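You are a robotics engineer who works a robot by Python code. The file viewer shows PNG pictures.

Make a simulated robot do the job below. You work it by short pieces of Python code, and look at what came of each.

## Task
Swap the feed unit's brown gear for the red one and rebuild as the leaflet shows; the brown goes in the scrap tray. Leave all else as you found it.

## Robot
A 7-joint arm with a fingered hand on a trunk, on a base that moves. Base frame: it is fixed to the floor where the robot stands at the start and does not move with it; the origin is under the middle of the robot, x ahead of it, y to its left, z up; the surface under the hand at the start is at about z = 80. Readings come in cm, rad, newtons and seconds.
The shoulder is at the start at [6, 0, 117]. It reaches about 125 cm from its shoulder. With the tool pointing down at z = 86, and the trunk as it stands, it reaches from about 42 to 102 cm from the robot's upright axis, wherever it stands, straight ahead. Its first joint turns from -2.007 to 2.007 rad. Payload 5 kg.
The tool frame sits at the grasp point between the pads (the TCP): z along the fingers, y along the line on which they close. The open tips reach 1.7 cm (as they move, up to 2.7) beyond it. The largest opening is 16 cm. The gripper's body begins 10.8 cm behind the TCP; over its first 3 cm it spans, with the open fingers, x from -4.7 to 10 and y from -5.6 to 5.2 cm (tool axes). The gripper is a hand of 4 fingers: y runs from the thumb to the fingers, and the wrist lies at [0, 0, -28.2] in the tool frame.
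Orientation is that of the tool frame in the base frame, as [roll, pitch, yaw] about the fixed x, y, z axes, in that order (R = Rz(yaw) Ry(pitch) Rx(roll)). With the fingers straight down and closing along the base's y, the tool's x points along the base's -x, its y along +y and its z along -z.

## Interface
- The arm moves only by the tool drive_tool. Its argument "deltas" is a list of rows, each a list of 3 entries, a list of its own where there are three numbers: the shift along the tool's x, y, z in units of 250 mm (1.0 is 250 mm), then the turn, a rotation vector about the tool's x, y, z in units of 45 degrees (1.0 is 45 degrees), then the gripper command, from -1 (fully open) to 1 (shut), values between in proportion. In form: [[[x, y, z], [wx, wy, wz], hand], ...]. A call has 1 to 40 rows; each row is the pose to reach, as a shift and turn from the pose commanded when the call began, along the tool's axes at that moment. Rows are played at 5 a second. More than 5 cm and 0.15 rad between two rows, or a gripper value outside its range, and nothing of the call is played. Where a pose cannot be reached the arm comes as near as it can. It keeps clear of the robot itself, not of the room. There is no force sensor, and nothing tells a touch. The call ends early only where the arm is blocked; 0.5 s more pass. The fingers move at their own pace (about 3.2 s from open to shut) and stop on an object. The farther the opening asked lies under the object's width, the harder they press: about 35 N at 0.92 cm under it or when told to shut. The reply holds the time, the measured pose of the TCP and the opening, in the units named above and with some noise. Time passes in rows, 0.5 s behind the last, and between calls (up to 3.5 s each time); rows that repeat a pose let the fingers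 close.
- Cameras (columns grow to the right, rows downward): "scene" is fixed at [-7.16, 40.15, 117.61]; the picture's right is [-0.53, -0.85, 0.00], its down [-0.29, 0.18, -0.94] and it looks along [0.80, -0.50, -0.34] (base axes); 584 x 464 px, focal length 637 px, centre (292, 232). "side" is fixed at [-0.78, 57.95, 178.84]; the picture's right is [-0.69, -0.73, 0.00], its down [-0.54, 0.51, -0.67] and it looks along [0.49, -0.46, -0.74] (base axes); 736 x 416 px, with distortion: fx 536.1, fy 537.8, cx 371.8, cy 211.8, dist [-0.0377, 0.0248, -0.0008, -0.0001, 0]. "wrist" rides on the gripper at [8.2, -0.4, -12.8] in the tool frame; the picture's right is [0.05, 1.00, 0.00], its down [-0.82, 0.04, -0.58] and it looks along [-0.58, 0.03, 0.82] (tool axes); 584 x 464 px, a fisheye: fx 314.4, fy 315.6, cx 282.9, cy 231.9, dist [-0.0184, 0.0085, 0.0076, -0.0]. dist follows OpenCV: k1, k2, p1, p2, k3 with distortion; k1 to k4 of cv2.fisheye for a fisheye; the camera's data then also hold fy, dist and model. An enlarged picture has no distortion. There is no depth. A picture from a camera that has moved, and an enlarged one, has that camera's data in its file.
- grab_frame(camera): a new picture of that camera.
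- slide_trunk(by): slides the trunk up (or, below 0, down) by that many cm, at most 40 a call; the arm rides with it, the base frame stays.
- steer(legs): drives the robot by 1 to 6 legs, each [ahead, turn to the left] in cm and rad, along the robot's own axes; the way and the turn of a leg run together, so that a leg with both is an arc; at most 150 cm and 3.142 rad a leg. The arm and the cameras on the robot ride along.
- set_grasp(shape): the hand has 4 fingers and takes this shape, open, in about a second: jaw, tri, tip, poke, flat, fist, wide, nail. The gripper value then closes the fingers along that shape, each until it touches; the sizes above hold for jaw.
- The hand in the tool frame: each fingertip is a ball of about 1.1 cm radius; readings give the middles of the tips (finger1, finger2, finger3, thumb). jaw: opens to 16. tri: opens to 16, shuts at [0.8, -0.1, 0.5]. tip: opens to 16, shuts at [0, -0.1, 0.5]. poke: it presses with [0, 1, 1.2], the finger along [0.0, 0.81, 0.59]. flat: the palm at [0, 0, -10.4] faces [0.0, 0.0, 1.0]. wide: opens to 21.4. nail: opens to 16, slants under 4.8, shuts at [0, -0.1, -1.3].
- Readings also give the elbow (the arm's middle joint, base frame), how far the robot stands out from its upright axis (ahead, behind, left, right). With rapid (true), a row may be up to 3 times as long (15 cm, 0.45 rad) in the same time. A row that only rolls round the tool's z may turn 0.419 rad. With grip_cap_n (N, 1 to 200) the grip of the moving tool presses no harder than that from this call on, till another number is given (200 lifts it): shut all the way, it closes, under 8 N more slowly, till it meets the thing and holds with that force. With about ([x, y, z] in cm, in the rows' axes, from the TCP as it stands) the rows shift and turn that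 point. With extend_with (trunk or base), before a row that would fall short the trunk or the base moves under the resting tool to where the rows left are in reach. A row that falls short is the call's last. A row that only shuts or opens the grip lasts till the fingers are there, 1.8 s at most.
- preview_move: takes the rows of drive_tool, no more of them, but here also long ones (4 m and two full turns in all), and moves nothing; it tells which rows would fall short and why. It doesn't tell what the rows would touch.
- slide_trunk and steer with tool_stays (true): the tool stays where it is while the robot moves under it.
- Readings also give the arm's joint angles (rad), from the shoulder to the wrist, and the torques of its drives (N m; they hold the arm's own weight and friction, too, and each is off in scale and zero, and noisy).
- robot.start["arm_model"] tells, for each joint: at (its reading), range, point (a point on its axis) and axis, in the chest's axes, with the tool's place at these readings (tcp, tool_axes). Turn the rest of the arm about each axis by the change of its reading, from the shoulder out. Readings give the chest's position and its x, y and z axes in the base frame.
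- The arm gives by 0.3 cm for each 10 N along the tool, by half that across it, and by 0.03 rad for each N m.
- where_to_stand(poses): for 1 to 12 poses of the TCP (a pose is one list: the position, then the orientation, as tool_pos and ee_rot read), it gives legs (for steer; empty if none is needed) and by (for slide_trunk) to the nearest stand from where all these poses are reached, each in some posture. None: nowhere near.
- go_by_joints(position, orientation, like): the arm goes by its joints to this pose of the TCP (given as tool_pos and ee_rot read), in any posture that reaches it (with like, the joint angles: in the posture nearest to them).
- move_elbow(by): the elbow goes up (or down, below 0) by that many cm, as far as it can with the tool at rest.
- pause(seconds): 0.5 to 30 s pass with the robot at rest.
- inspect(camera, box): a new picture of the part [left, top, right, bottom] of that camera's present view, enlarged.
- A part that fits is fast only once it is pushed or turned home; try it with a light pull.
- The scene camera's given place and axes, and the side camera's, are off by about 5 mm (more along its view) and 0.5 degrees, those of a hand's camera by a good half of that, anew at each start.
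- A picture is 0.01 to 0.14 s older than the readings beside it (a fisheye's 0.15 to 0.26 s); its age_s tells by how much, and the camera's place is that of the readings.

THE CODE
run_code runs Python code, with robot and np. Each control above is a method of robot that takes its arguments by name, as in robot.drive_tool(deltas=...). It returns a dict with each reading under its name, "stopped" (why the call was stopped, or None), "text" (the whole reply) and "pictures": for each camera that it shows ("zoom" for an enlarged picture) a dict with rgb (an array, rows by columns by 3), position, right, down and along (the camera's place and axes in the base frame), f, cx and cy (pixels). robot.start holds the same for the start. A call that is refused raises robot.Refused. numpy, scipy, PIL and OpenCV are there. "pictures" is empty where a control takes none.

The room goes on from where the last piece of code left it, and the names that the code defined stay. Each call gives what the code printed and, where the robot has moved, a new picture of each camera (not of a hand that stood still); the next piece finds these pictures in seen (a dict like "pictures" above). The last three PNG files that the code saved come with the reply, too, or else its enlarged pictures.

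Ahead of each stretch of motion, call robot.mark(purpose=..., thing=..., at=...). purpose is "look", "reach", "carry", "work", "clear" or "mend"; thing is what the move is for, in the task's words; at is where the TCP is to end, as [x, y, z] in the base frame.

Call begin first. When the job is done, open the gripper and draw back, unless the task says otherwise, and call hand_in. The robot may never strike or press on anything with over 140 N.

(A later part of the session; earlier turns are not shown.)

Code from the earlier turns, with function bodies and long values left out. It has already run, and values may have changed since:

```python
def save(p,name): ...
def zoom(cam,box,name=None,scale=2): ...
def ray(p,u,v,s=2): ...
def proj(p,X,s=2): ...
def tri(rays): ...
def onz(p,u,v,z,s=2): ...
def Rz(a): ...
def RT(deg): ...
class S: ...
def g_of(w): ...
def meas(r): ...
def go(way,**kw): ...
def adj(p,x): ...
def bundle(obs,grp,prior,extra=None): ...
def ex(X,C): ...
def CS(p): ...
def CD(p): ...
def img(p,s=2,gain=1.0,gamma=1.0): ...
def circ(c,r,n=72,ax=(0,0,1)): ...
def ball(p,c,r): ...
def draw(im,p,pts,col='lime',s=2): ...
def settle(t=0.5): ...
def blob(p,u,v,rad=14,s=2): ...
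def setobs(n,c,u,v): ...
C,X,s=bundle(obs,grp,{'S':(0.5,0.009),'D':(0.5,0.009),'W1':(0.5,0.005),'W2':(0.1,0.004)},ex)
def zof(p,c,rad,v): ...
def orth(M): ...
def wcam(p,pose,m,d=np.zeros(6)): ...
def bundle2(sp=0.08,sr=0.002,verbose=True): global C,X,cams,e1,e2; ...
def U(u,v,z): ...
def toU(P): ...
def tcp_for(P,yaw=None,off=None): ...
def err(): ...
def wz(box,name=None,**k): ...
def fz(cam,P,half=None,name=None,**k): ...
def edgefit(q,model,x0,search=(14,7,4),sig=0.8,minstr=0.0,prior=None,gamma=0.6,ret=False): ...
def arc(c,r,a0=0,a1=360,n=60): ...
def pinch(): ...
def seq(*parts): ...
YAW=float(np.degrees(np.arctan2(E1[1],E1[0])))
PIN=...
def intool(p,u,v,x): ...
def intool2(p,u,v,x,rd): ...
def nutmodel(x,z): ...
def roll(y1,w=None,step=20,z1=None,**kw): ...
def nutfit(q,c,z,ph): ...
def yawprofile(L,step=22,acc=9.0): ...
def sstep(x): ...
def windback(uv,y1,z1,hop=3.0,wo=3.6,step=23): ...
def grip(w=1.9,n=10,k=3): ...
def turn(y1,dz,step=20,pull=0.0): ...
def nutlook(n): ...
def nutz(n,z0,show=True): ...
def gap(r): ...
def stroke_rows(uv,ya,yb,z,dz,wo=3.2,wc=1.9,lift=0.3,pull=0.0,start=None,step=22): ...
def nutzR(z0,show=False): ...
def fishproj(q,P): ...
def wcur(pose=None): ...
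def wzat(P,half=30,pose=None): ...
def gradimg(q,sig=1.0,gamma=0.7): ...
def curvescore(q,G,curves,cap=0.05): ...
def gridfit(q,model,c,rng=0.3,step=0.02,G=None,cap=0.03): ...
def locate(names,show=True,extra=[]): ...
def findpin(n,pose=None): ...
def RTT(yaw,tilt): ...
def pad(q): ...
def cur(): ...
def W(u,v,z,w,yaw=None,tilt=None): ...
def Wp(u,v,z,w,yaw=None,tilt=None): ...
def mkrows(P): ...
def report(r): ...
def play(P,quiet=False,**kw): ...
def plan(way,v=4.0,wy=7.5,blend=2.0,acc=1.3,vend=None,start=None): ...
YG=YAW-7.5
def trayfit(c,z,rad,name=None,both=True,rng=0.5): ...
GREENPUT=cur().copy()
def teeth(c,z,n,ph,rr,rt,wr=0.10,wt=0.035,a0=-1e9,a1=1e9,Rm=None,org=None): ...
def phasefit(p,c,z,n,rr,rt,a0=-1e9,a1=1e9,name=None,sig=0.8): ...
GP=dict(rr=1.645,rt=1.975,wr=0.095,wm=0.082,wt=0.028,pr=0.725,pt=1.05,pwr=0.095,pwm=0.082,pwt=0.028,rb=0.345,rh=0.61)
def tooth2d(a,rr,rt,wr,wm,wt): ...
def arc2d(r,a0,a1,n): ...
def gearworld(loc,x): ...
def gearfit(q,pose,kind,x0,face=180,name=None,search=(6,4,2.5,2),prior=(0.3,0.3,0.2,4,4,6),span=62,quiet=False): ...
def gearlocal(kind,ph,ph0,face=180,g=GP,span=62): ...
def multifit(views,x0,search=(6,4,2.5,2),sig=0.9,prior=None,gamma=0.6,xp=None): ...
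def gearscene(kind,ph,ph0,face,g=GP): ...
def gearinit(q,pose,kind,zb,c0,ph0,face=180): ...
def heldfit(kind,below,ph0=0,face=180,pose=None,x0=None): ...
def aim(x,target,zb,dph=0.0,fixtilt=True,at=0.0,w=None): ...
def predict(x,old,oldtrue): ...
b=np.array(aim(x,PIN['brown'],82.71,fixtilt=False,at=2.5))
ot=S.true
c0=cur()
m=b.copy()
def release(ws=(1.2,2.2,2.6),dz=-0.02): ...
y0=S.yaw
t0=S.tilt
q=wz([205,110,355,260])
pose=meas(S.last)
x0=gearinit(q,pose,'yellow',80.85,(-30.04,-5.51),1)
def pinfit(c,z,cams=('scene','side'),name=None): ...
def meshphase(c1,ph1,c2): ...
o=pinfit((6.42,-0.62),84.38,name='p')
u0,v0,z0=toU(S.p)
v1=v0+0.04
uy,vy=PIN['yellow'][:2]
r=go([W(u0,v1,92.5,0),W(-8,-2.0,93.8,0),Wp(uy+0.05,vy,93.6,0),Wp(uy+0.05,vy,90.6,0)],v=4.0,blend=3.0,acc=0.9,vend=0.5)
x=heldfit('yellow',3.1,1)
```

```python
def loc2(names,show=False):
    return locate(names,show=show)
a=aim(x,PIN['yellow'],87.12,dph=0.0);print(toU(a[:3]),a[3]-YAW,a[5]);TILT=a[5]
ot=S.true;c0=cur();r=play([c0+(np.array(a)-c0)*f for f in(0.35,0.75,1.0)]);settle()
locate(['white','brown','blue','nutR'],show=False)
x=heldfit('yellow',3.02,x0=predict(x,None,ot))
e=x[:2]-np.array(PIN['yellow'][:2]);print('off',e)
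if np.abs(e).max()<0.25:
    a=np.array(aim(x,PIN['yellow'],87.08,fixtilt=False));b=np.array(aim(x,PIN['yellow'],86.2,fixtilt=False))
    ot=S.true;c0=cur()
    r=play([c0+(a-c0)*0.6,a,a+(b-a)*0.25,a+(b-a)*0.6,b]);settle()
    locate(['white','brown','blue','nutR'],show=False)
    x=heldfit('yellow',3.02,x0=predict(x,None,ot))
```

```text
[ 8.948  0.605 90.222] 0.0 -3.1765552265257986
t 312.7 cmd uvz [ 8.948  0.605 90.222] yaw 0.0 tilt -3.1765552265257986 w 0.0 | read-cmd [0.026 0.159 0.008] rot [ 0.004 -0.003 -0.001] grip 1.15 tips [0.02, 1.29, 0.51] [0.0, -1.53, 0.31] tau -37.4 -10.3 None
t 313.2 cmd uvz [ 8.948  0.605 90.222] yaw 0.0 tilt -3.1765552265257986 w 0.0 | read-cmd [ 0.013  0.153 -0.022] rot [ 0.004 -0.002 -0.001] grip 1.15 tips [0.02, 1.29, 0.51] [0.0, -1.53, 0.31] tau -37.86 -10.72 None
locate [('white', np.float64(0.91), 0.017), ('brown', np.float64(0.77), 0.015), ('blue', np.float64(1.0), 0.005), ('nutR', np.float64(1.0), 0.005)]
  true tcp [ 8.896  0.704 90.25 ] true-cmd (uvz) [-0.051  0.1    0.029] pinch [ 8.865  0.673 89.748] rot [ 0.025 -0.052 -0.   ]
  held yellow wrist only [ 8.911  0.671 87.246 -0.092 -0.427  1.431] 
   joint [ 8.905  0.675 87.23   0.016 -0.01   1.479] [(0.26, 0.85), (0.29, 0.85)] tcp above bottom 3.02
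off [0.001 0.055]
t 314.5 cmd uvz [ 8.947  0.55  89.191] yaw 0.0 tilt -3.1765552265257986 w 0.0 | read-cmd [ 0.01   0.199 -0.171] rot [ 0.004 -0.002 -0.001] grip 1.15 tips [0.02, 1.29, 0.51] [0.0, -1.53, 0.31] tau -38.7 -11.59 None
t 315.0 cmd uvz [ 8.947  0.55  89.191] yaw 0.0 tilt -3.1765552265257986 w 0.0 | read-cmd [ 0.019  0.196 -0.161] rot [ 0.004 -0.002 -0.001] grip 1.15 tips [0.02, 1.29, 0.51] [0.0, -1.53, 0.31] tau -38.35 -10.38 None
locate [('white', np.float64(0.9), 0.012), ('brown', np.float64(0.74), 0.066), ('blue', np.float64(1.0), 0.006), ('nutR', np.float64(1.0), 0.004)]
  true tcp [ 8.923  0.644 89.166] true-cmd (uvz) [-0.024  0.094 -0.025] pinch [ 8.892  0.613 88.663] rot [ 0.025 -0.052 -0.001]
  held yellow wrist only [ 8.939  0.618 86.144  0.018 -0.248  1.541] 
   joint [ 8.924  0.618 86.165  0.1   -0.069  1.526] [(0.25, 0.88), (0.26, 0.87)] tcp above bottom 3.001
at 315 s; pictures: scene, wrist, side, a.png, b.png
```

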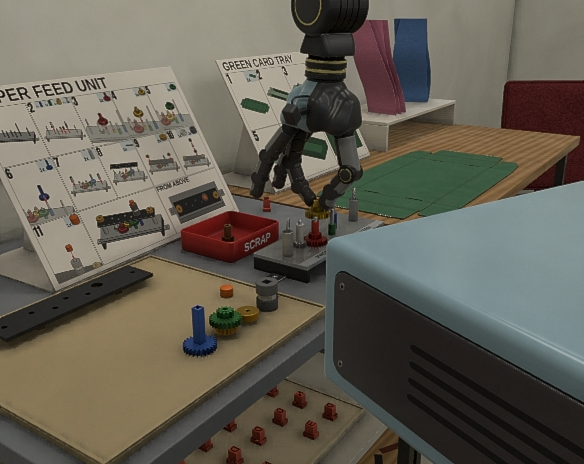

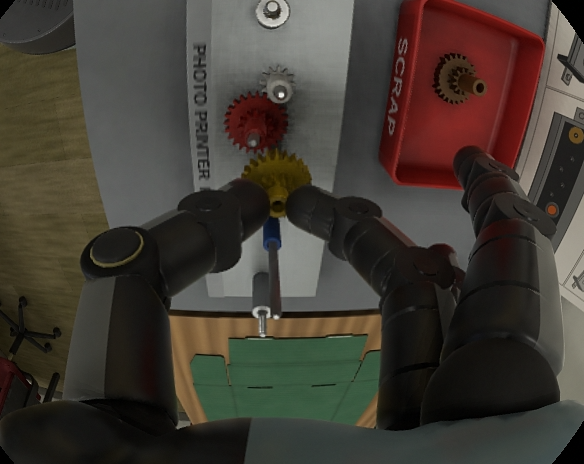

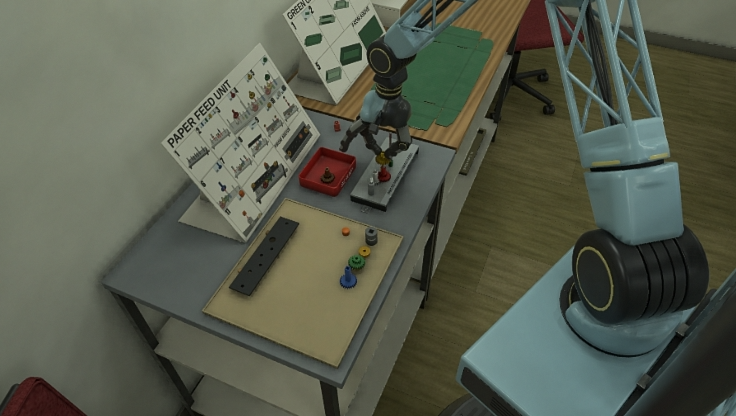

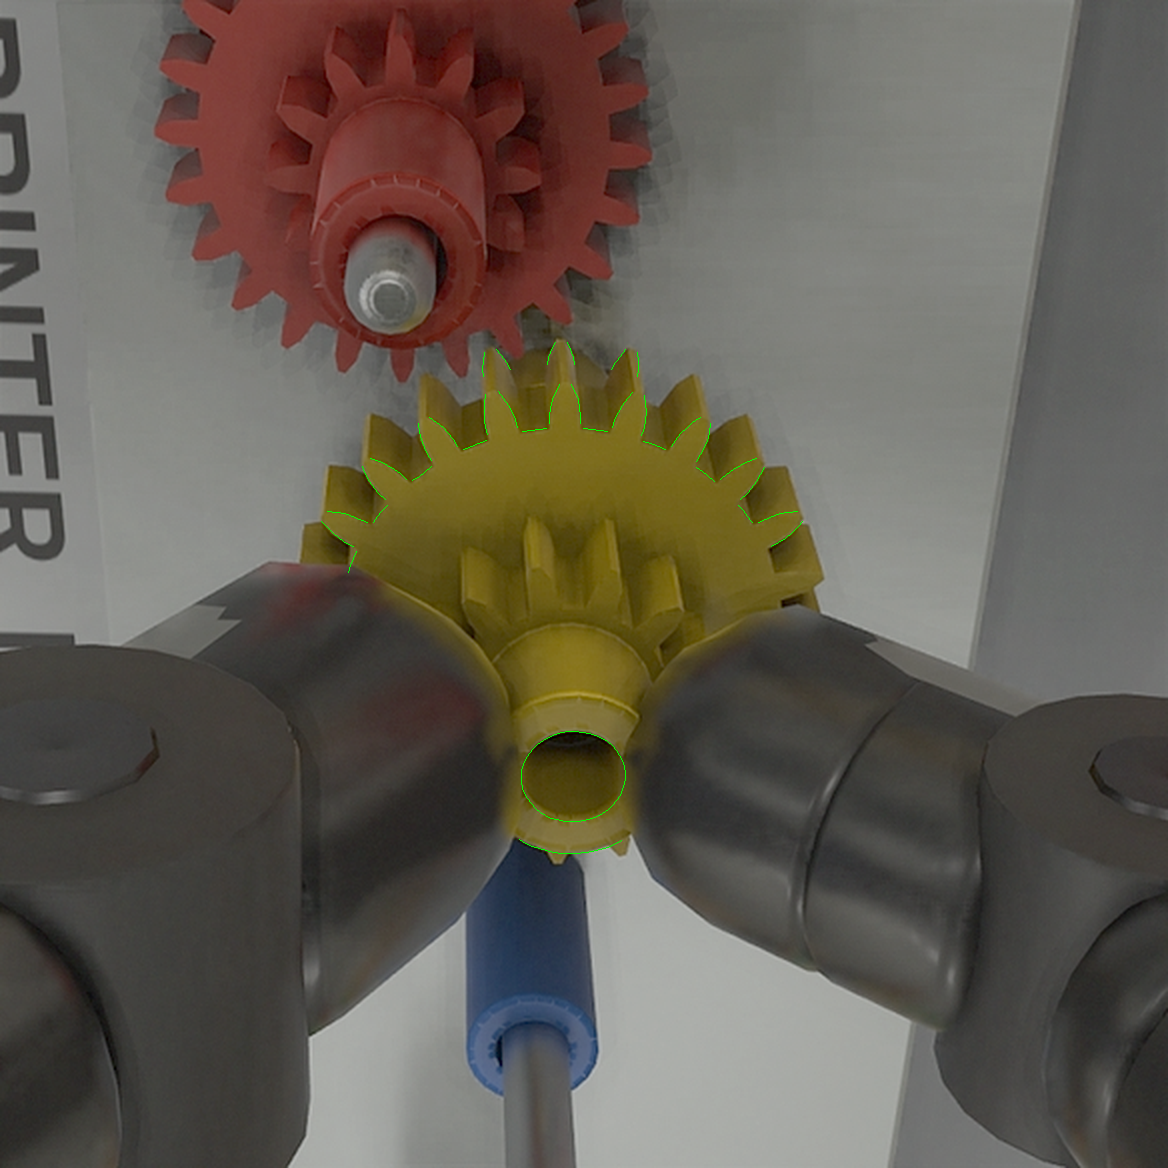

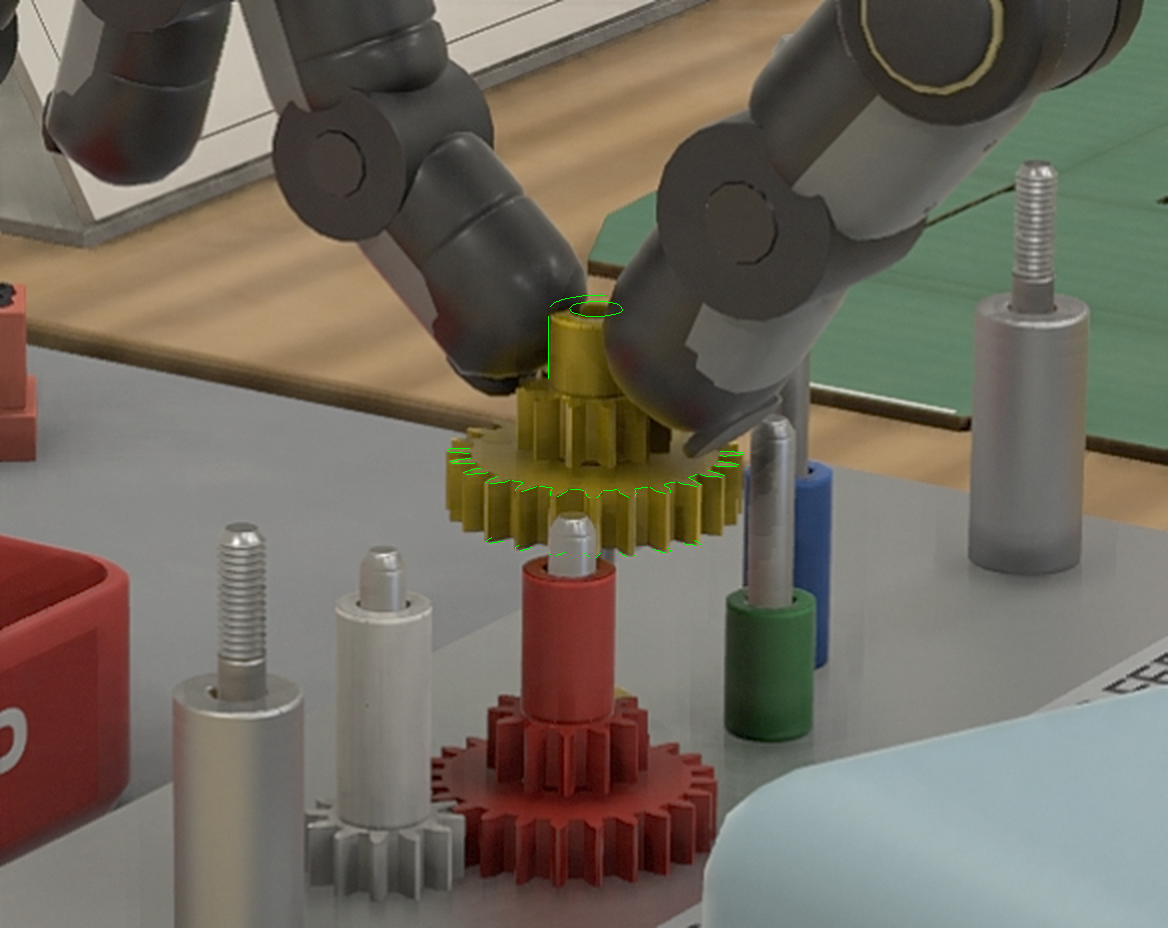

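```python
b=np.array(aim(x,PIN['yellow'],83.60,fixtilt=False,at=1.5));ot=S.true;c0=cur()
m=b.copy();m[2]=c0[2]-0.7
r=go([m,b],v=0.7,acc=0.25,blend=0.1,vend=0.08);settle()
locate(['white','brown','green','blue','nutR'],show=False)
x=heldfit('yellow',3.0,x0=predict(x,None,ot))
```

```text
t 317.1 cmd uvz [ 8.929  0.555 86.627] yaw 0.0 tilt -3.1765552265257986 w 0.0 | read-cmd [-0.098  0.205 -0.007] rot [ 0.004 -0.002 -0.001] grip 1.12 tips [0.02, 1.29, 0.51] [0.0, -1.53, 0.31] tau -38.7 -10.54 None
t 317.6 cmd uvz [ 8.929  0.555 86.627] yaw 0.0 tilt -3.1765552265257986 w 0.0 | read-cmd [-0.089  0.201 -0.007] rot [ 0.004 -0.003 -0.001] grip 1.12 tips [0.02, 1.29, 0.51] [0.0, -1.53, 0.31] tau -39.01 -10.0 None
locate [('white', np.float64(0.86), 0.008), ('brown', np.float64(0.79), 0.003), ('green', np.float64(1.0), 0.017), ('blue', np.float64(0.95), 0.013), ('nutR', np.float64(1.0), 0.004)]
  true tcp [ 8.831  0.623 86.592] true-cmd (uvz) [-0.098  0.068 -0.035] pinch [ 8.8    0.592 86.089] rot [ 0.025 -0.053 -0.   ]
  held yellow wrist only [ 8.878  0.617 83.588  0.232 -0.546  0.999] 
   joint [ 8.872  0.622 83.598  0.486 -0.479  1.091] [(0.29, 0.84), (0.31, 0.81)] tcp above bottom 2.994
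at 318 s; pictures: scene, wrist, side, a.png, b.png
```

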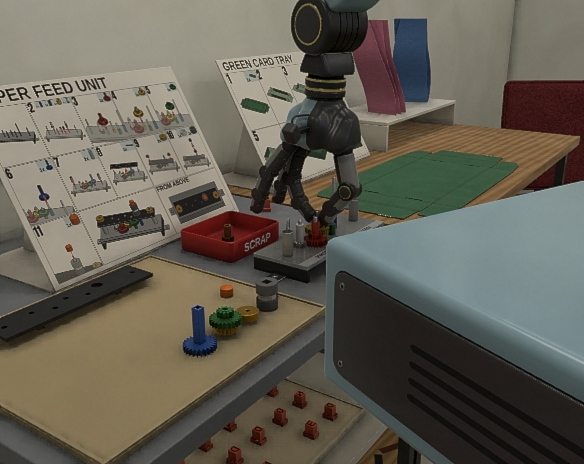

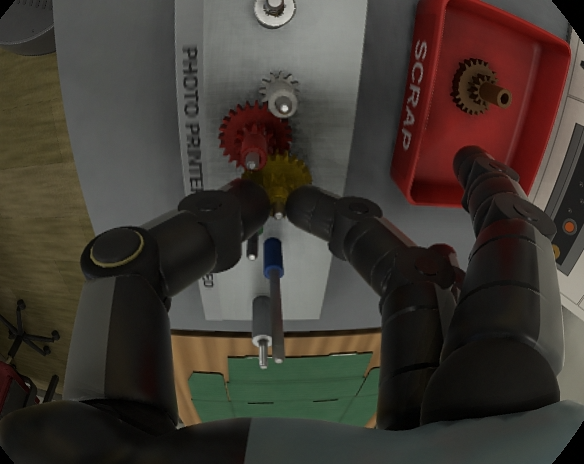

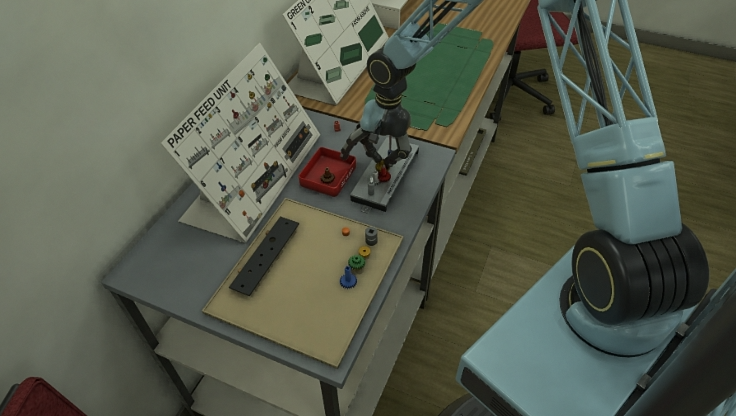

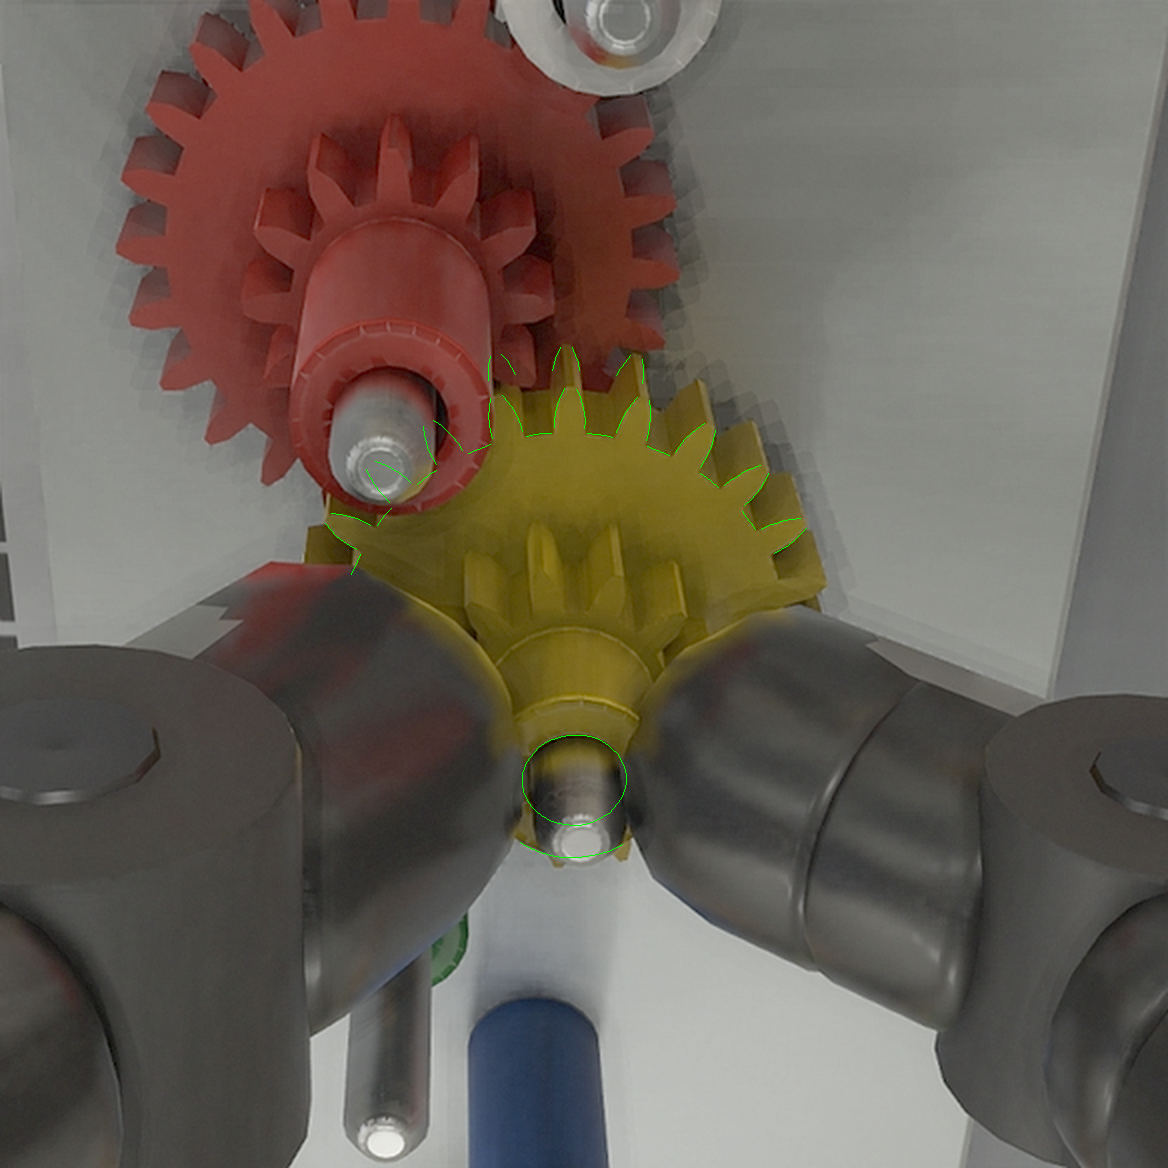

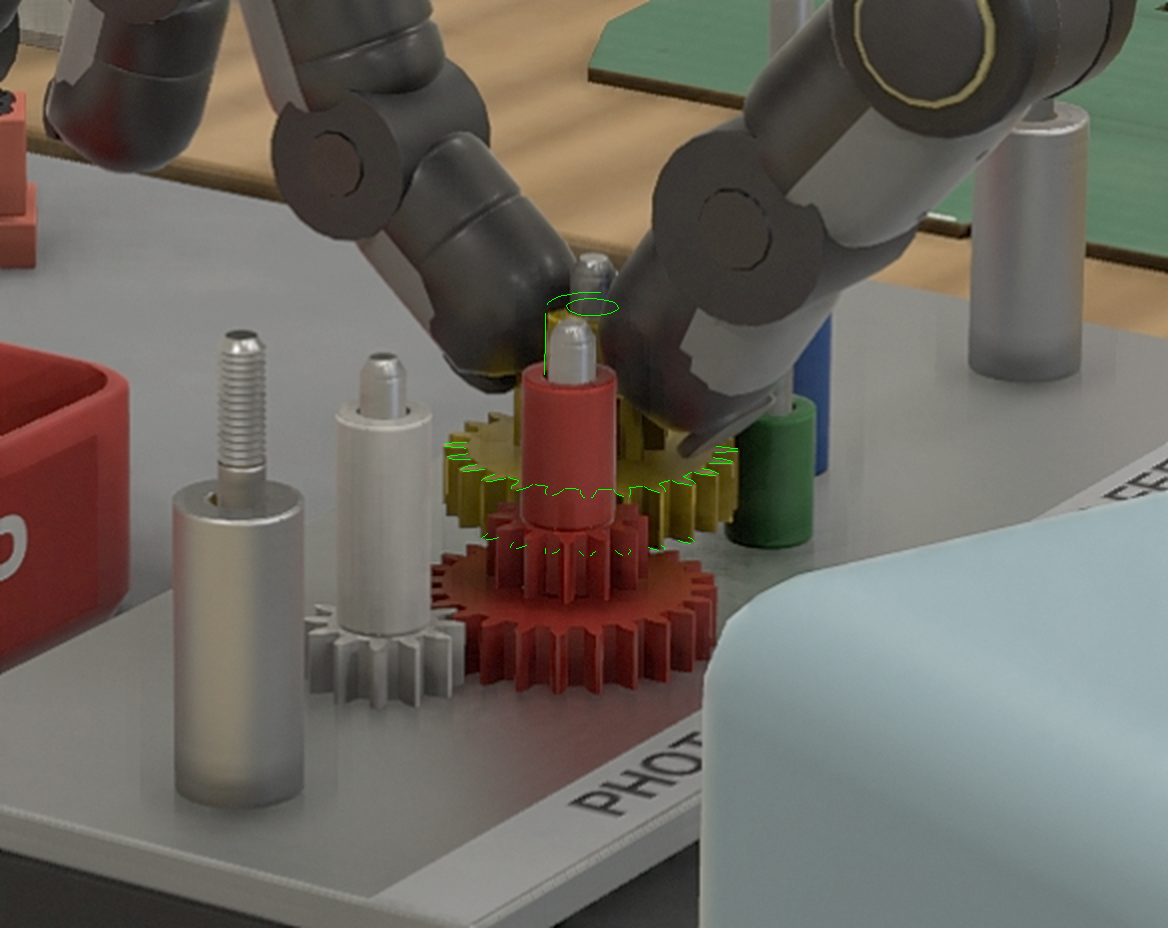

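```python
print('greenput',toU(GREENPUT[:3]))
Gq=trayfit(toU(GREENPUT[:3])[:2],83.95,[0.6,0.34],rng=0.4)
assert np.abs(Gq[:2]-toU(GREENPUT[:3])[:2]).max()<0.3
u0,v0,z0=toU(S.p)
robot.mark(purpose='clear',thing='yellow gear',at=[float(a) for a in U(u0,v0,91)])
release();y0=S.yaw;t0=S.tilt;TILT=-2.2
gu,gv,gz=toU(GREENPUT[:3])
robot.mark(purpose='reach',thing='green gear',at=[float(a) for a in GREENPUT[:3]])
r=go([W(u0,v0,93.0,2.6,y0,t0),W(gu,gv,91.5,5.2,YG),W(gu,gv,gz,5.2,YG)],v=4.0,blend=3.0,acc=1.0,vend=0.5);settle()
q=wz([205,110,355,260]);pose=meas(S.last)
x0=gearinit(q,pose,'green',82.13,(gu,gv),0,face=172)
x=gearfit(q,pose,'green',[x0[0],x0[1],82.13,0,0,x0[5]],face=172,name='a.png',search=(6,4,2.5,2),prior=(.3,.3,.03,.3,.3,3),span=85)
print('pinch',toU(pinch()))
p=fz('scene',U(gu,gv,83),name='b.png',gamma=0.7)
o=pinfit((8.89,0.62),85.28,cams=('side',),name='p');print([meshphase(PIN['yellow'],a[0][2],PIN['green']) for a in o])
```

```text
greenput [-20.782  -5.395  83.05 ]
  trayfit [(array([-20.726,  -5.37 ]), np.float64(0.94)), (array([-20.775,  -5.364]), np.float64(0.85))] tri [-20.765  -5.375  83.957] 0.021
t 323.3 cmd uvz [-20.782  -5.395  83.05 ] yaw -7.5 tilt -2.2 w 5.2 | read-cmd [ 0.035  0.224 -0.07 ] rot [ 0.003  0.001 -0.   ] grip 5.06 tips [-0.04, 3.58, 0.6] [-0.08, -3.82, 0.41] tau -30.89 -6.62 None
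t 323.8 cmd uvz [-20.782  -5.395  83.05 ] yaw -7.5 tilt -2.2 w 5.2 | read-cmd [ 0.035  0.224 -0.06 ] rot [ 0.001  0.    -0.   ] grip 5.06 tips [-0.04, 3.58, 0.6] [-0.08, -3.82, 0.41] tau -32.92 -6.72 None
  gearfit green [-20.755  -5.328  82.1     0.092  -0.035  -0.826] 0.24 0.94
pinch [-20.782  -5.208  82.488]
pinion [(array([ 8.889,  0.617, 12.579]), [(0.2, 0.81)])]
[np.float64(5.857934522939956)]
at 324 s; pictures: scene, wrist, side, a.png, b.png, pside.png
```

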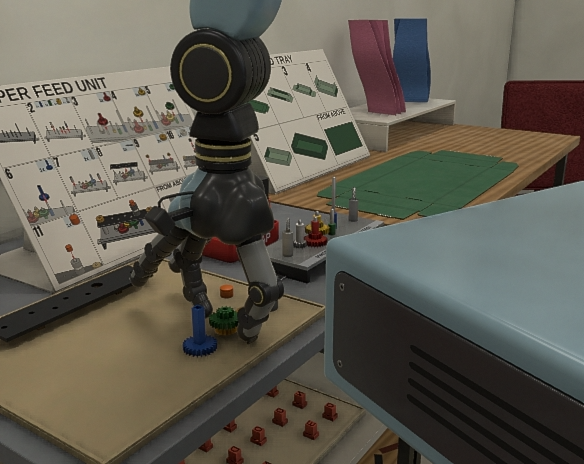

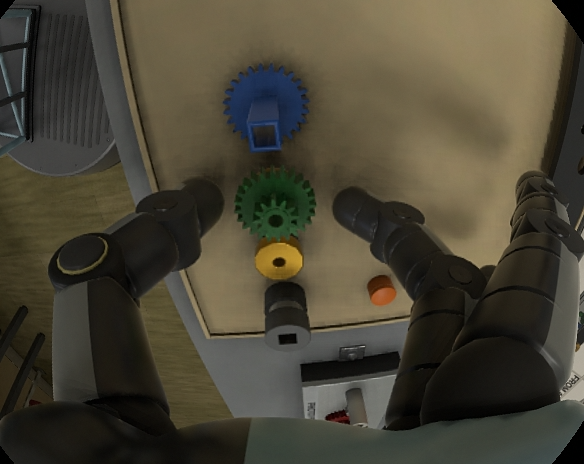

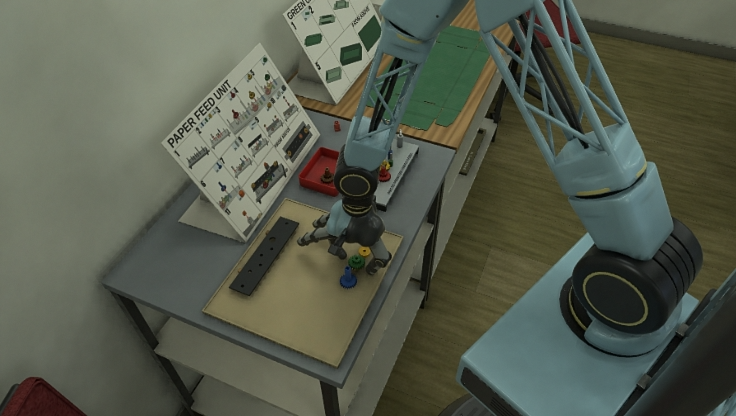

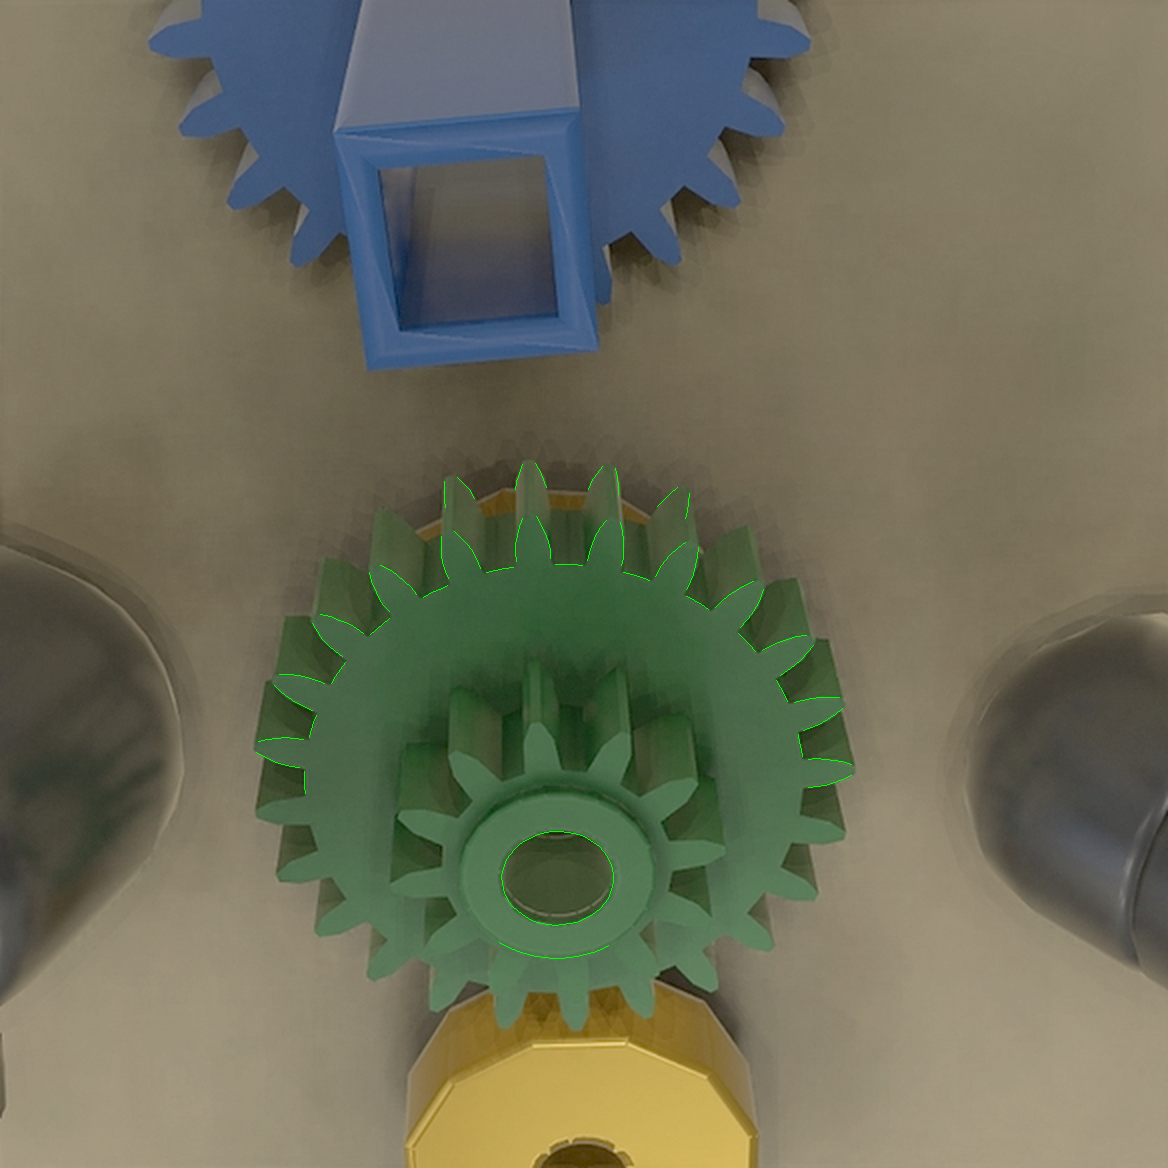

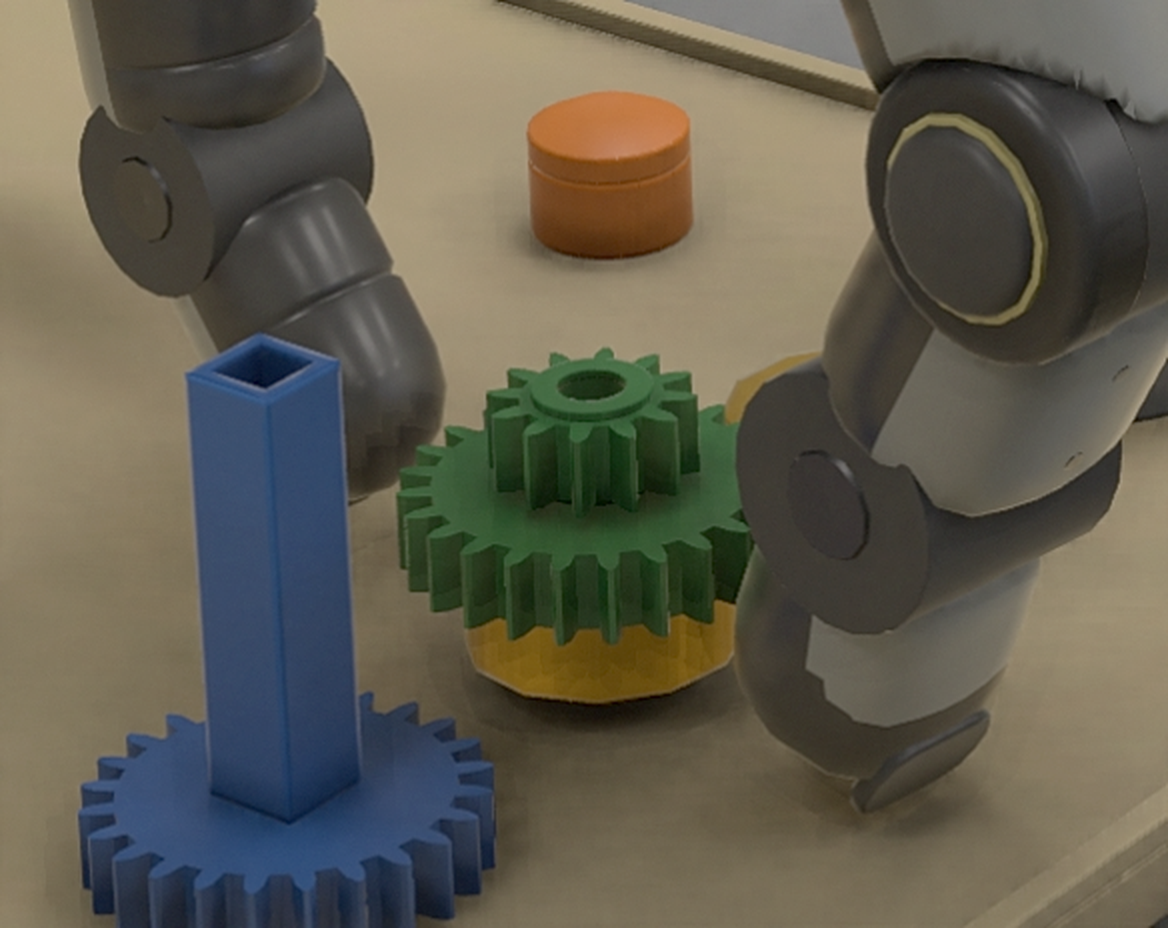

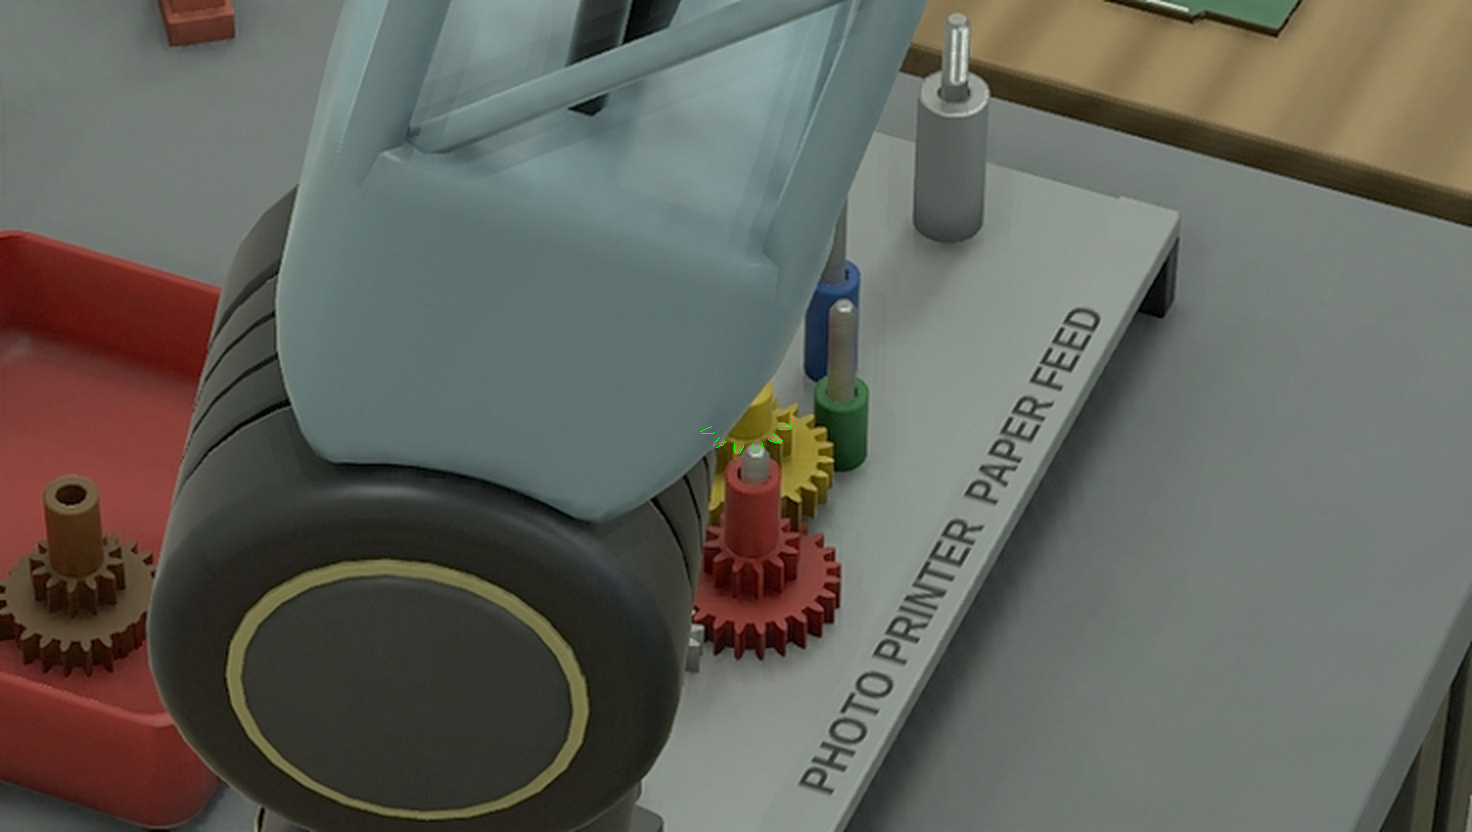

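```python
u0,v0,z0=toU(S.p);v1=v0-0.09
r=play([W(u0,v1,z0,4.6,YG),W(u0,v1,z0,3.8,YG),W(u0,v1,z0,3.0,YG),W(u0,v1,z0,2.9,YG),W(u0,v1,z0,2.9,YG)],grip_cap_n=10)
print(gap(r));assert 5.2<gap(r)<6.1
ug,vg=PIN['green'][:2];YG2=YAW-15.8
robot.mark(purpose='carry',thing='green gear',at=[float(a) for a in U(ug,vg,85.4)])
r=go([W(u0,v1,91.0,2.9,YG),W(-6,-2.5,92.3,2.9,YG-4),Wp(ug+0.03,vg-0.08,92.0,2.9,YG2),Wp(ug+0.03,vg-0.08,88.45,2.9,YG2)],v=4.0,blend=2.5,acc=0.9,vend=0.5)
settle();print(gap(r))
locate(['white','brown','yellow','blue','nutR'])
x=heldfit('green',0.9,-9,face=164)
```

```text
t 326.4 cmd uvz [-20.782  -5.485  83.05 ] yaw -7.5 tilt -2.2 w 2.9 | read-cmd [0.073 0.123 0.02 ] rot [ 0.001  0.    -0.   ] grip 3.49 tips [0.05, 2.58, 0.56] [-0.02, -3.01, 0.34] tau -31.08 -7.15 None
5.59
t 330.2 cmd uvz [11.428 -0.674 88.45 ] yaw -15.8 tilt -2.2 w 2.9 | read-cmd [ 0.03   0.127 -0.1  ] rot [0.001 0.001 0.005] grip 3.49 tips [0.05, 2.58, 0.56] [-0.02, -3.01, 0.34] tau -38.71 -12.7 None
t 330.7 cmd uvz [11.428 -0.674 88.45 ] yaw -15.8 tilt -2.2 w 2.9 | read-cmd [ 0.031  0.104 -0.1  ] rot [ 0.001 -0.001  0.005] grip 3.49 tips [0.05, 2.58, 0.56] [-0.02, -3.01, 0.34] tau -38.41 -11.31 None
5.59
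locate [('white', np.float64(1.0), 0.01), ('brown', np.float64(0.91), 0.016), ('yellow', np.float64(0.68), 0.008), ('blue', np.float64(1.0), 0.007), ('nutR', np.float64(1.0), 0.004)]
  true tcp [11.438 -0.674 88.373] true-cmd (uvz) [ 0.01   0.    -0.077] pinch [11.398 -0.705 87.871] rot [ 0.006 -0.039  0.003]
  held green wrist only [11.448 -0.797 87.507 -0.002  0.018 -8.248] 
   joint [11.424 -0.791 87.553  0.023 -0.022 -8.255] [(0.25, 0.93), (0.27, 0.83)] tcp above bottom 0.82
at 331 s; pictures: scene, wrist, side, pins.png, a.png, b.png
```

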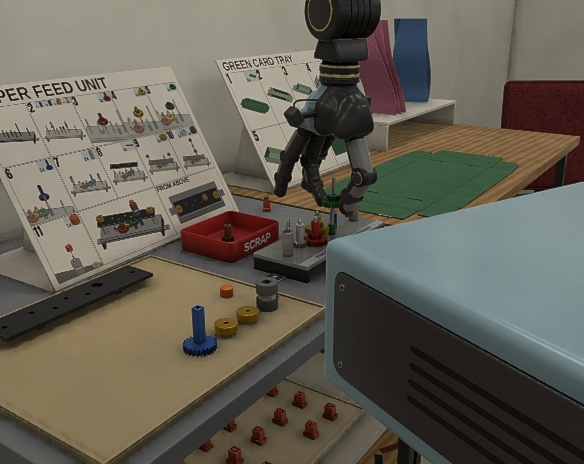

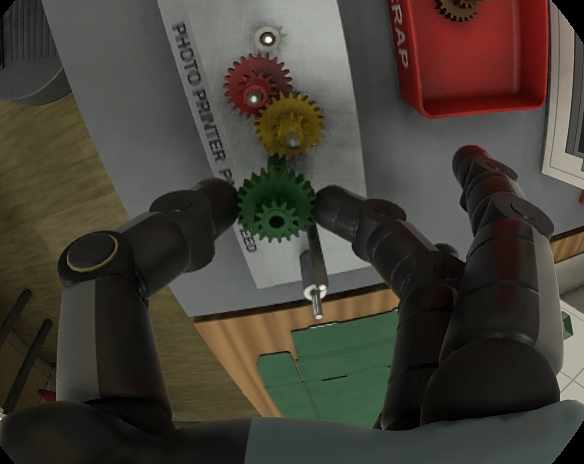

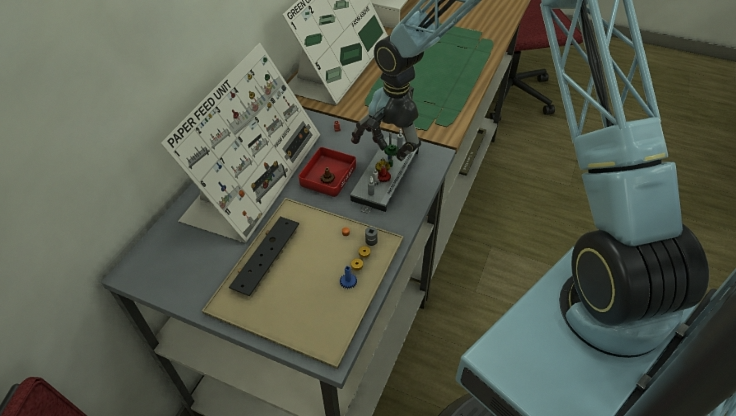

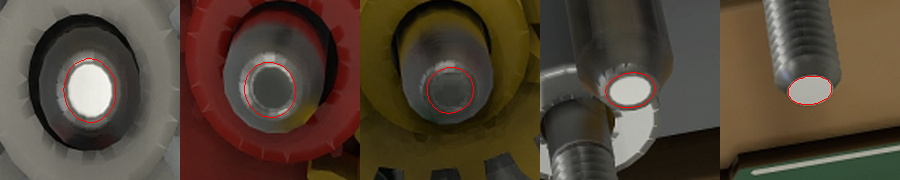

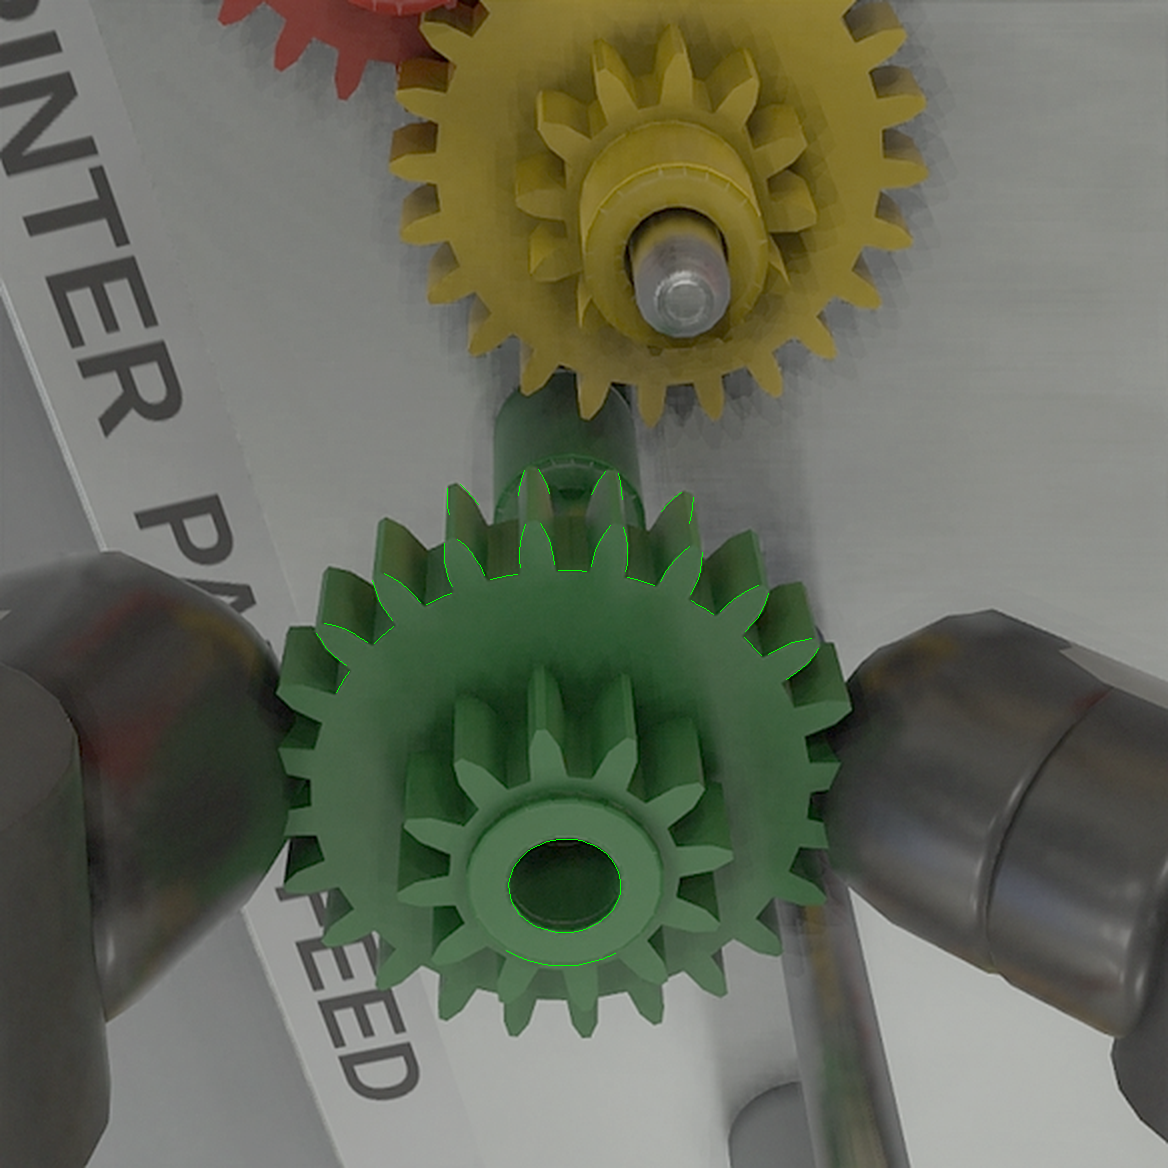

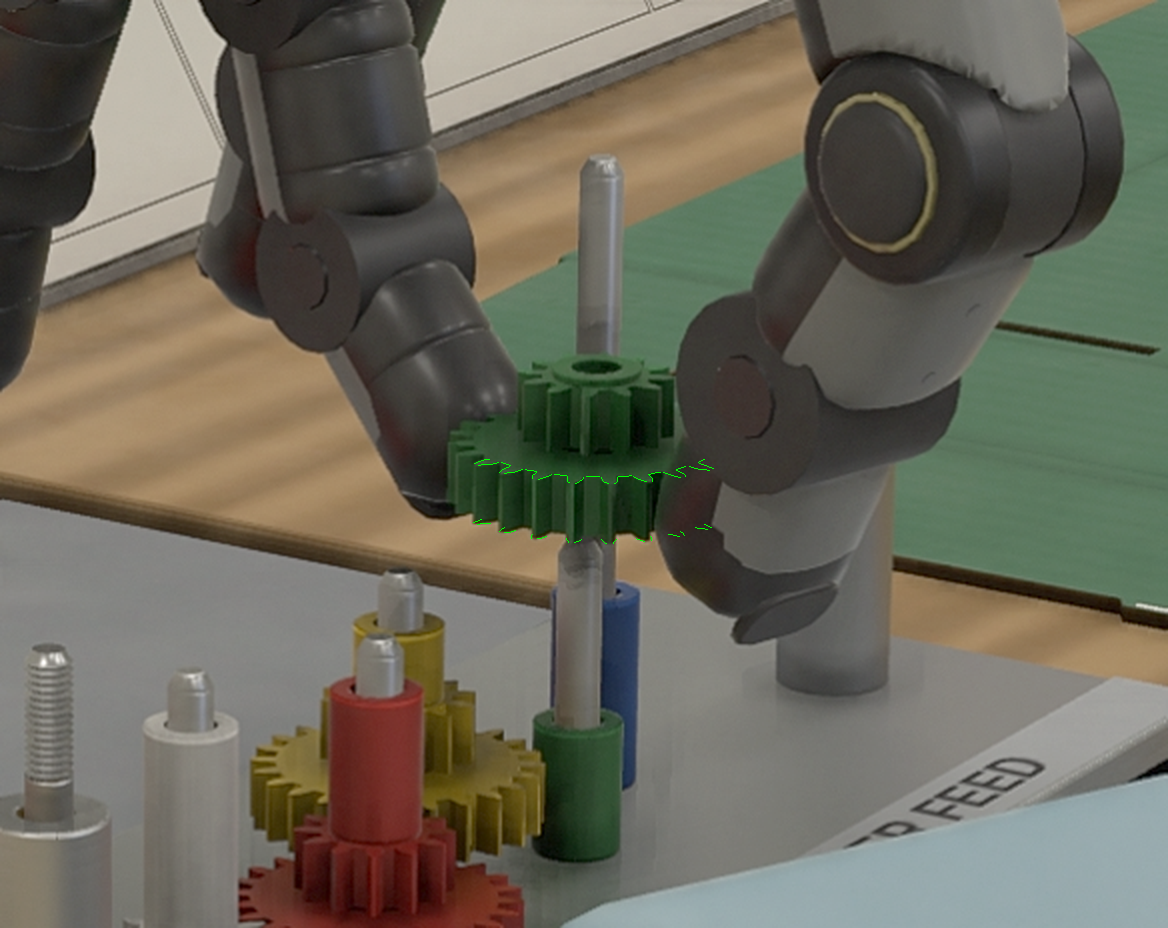

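```python
def pinfitw(c,z,face=180,span=100,name=None):
    q=wzat(U(c[0],c[1],z),half=40);p=wcam(q,S.true,C['M'])
    def mod(y,ph0):
        o=[]
        for k in range(12):
            if abs((ph0+30*k-face+180)%360-180)<span: o+=[np.c_[t,np.zeros(len(t))] for t in tooth2d(y[2]+30*k,GP['pr'],GP['pt'],GP['pwr'],GP['pwm'],GP['pwt'])]
        return gearworld(o,[y[0],y[1],z,0,0])
    G=gradimg(p,1.2);phs=np.arange(-15,15,0.5);ph=phs[int(np.argmax([curvescore(p,G,mod([*c,a],a),0.02) for a in phs]))]
    y,st=multifit([(p,lambda y:mod(y,ph),1)],[*c,ph],search=(4,2.5,2),prior=(.03,.03,3),sig=1.0)
    if name:
        im=img(p,gamma=0.7,s=1)
        for a in mod(y,ph): draw(im,p,a,s=1)
        im.save(name)
    print('pinion',np.round(y,3),st);return y
y=pinfitw(PIN['yellow'][:2],85.28,name='c.png');want=meshphase(y[:2],y[2],PIN['green']);dph=(want-x[5]+7.5)%15-7.5;print(want,dph)
assert abs(dph)<3
a=np.array(aim(x,PIN['green'],87.12,dph=dph,fixtilt=False))
ot=S.true;c0=cur();r=play([c0+(a-c0)*f for f in(0.5,0.85,1.0)]);settle()
locate(['white','brown','yellow','blue','nutR'],show=False)
x=heldfit('green',0.84,face=164,x0=predict(x,None,ot))
e=x[:2]-np.array(PIN['green'][:2]);print('off',e)
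if np.abs(e).max()<0.2:
    a=np.array(aim(x,PIN['green'],87.06,fixtilt=False));b=np.array(aim(x,PIN['green'],86.3,fixtilt=False))
    ot=S.true;c0=cur()
    r=play([c0+(a-c0)*0.7,a+(b-a)*0.1,a+(b-a)*0.45,b]);settle()
    locate(['white','brown','yellow','blue','nutR'],show=False)
    x=heldfit('green',0.84,face=164,x0=predict(x,None,ot))
```

```text
pinion [ 8.867  0.617 13.384] [(0.56, 0.67)]
6.0592437970905735 -0.6862397526697315
t 331.7 cmd uvz [11.364 -0.508 88.017] yaw -16.5 tilt -2.2 w 2.9 | read-cmd [ 0.03   0.065 -0.197] rot [ 0.002 -0.001 -0.001] grip 3.49 tips [0.05, 2.58, 0.56] [-0.02, -3.01, 0.34] tau -39.11 -11.43 None
t 332.2 cmd uvz [11.364 -0.508 88.017] yaw -16.5 tilt -2.2 w 2.9 | read-cmd [ 0.032  0.096 -0.217] rot [ 0.002 -0.001  0.001] grip 3.49 tips [0.05, 2.58, 0.56] [-0.02, -3.01, 0.34] tau -39.58 -11.33 None
locate [('white', np.float64(1.0), 0.012), ('brown', np.float64(0.86), 0.013), ('yellow', np.float64(0.77), 0.012), ('blue', np.float64(1.0), 0.008), ('nutR', np.float64(1.0), 0.004)]
  true tcp [11.359 -0.481 87.892] true-cmd (uvz) [-0.005  0.027 -0.125] pinch [11.319 -0.511 87.39 ] rot [ 0.006 -0.039  0.   ]
  held green wrist only [11.359 -0.607 87.055 -0.204 -0.243 -9.211] 
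   joint [11.333 -0.6   87.106 -0.195 -0.322 -9.179] [(0.25, 0.94), (0.26, 0.88)] tcp above bottom 0.786
off [-0.025  0.025]
t 333.4 cmd uvz [11.389 -0.533 87.211] yaw -16.5 tilt -2.2 w 2.9 | read-cmd [ 0.105  0.145 -0.001] rot [-0.001 -0.     0.002] grip 3.49 tips [0.05, 2.58, 0.56] [-0.02, -3.01, 0.34] tau -38.91 -10.58 None
t 333.9 cmd uvz [11.389 -0.533 87.211] yaw -16.5 tilt -2.2 w 2.9 | read-cmd [ 0.118  0.15  -0.041] rot [-0.001 -0.    -0.002] grip 3.49 tips [0.05, 2.58, 0.56] [-0.02, -3.01, 0.34] tau -39.6 -11.35 None
locate [('white', np.float64(1.0), 0.006), ('brown', np.float64(0.86), 0.008), ('yellow', np.float64(0.76), 0.009), ('blue', np.float64(1.0), 0.008), ('nutR', np.float64(1.0), 0.003)]
  true tcp [11.382 -0.46  87.12 ] true-cmd (uvz) [-0.006  0.073 -0.091] pinch [11.342 -0.492 86.619] rot [ 0.004 -0.037  0.   ]
  held green wrist only [11.398 -0.6   86.272 -0.528 -0.495 -9.219] 
   joint [11.354 -0.586 86.322 -0.218  0.123 -9.194] [(0.25, 0.95), (0.24, 0.93)] tcp above bottom 0.798
at 334 s; pictures: scene, wrist, side, c.png, a.png, b.png
```

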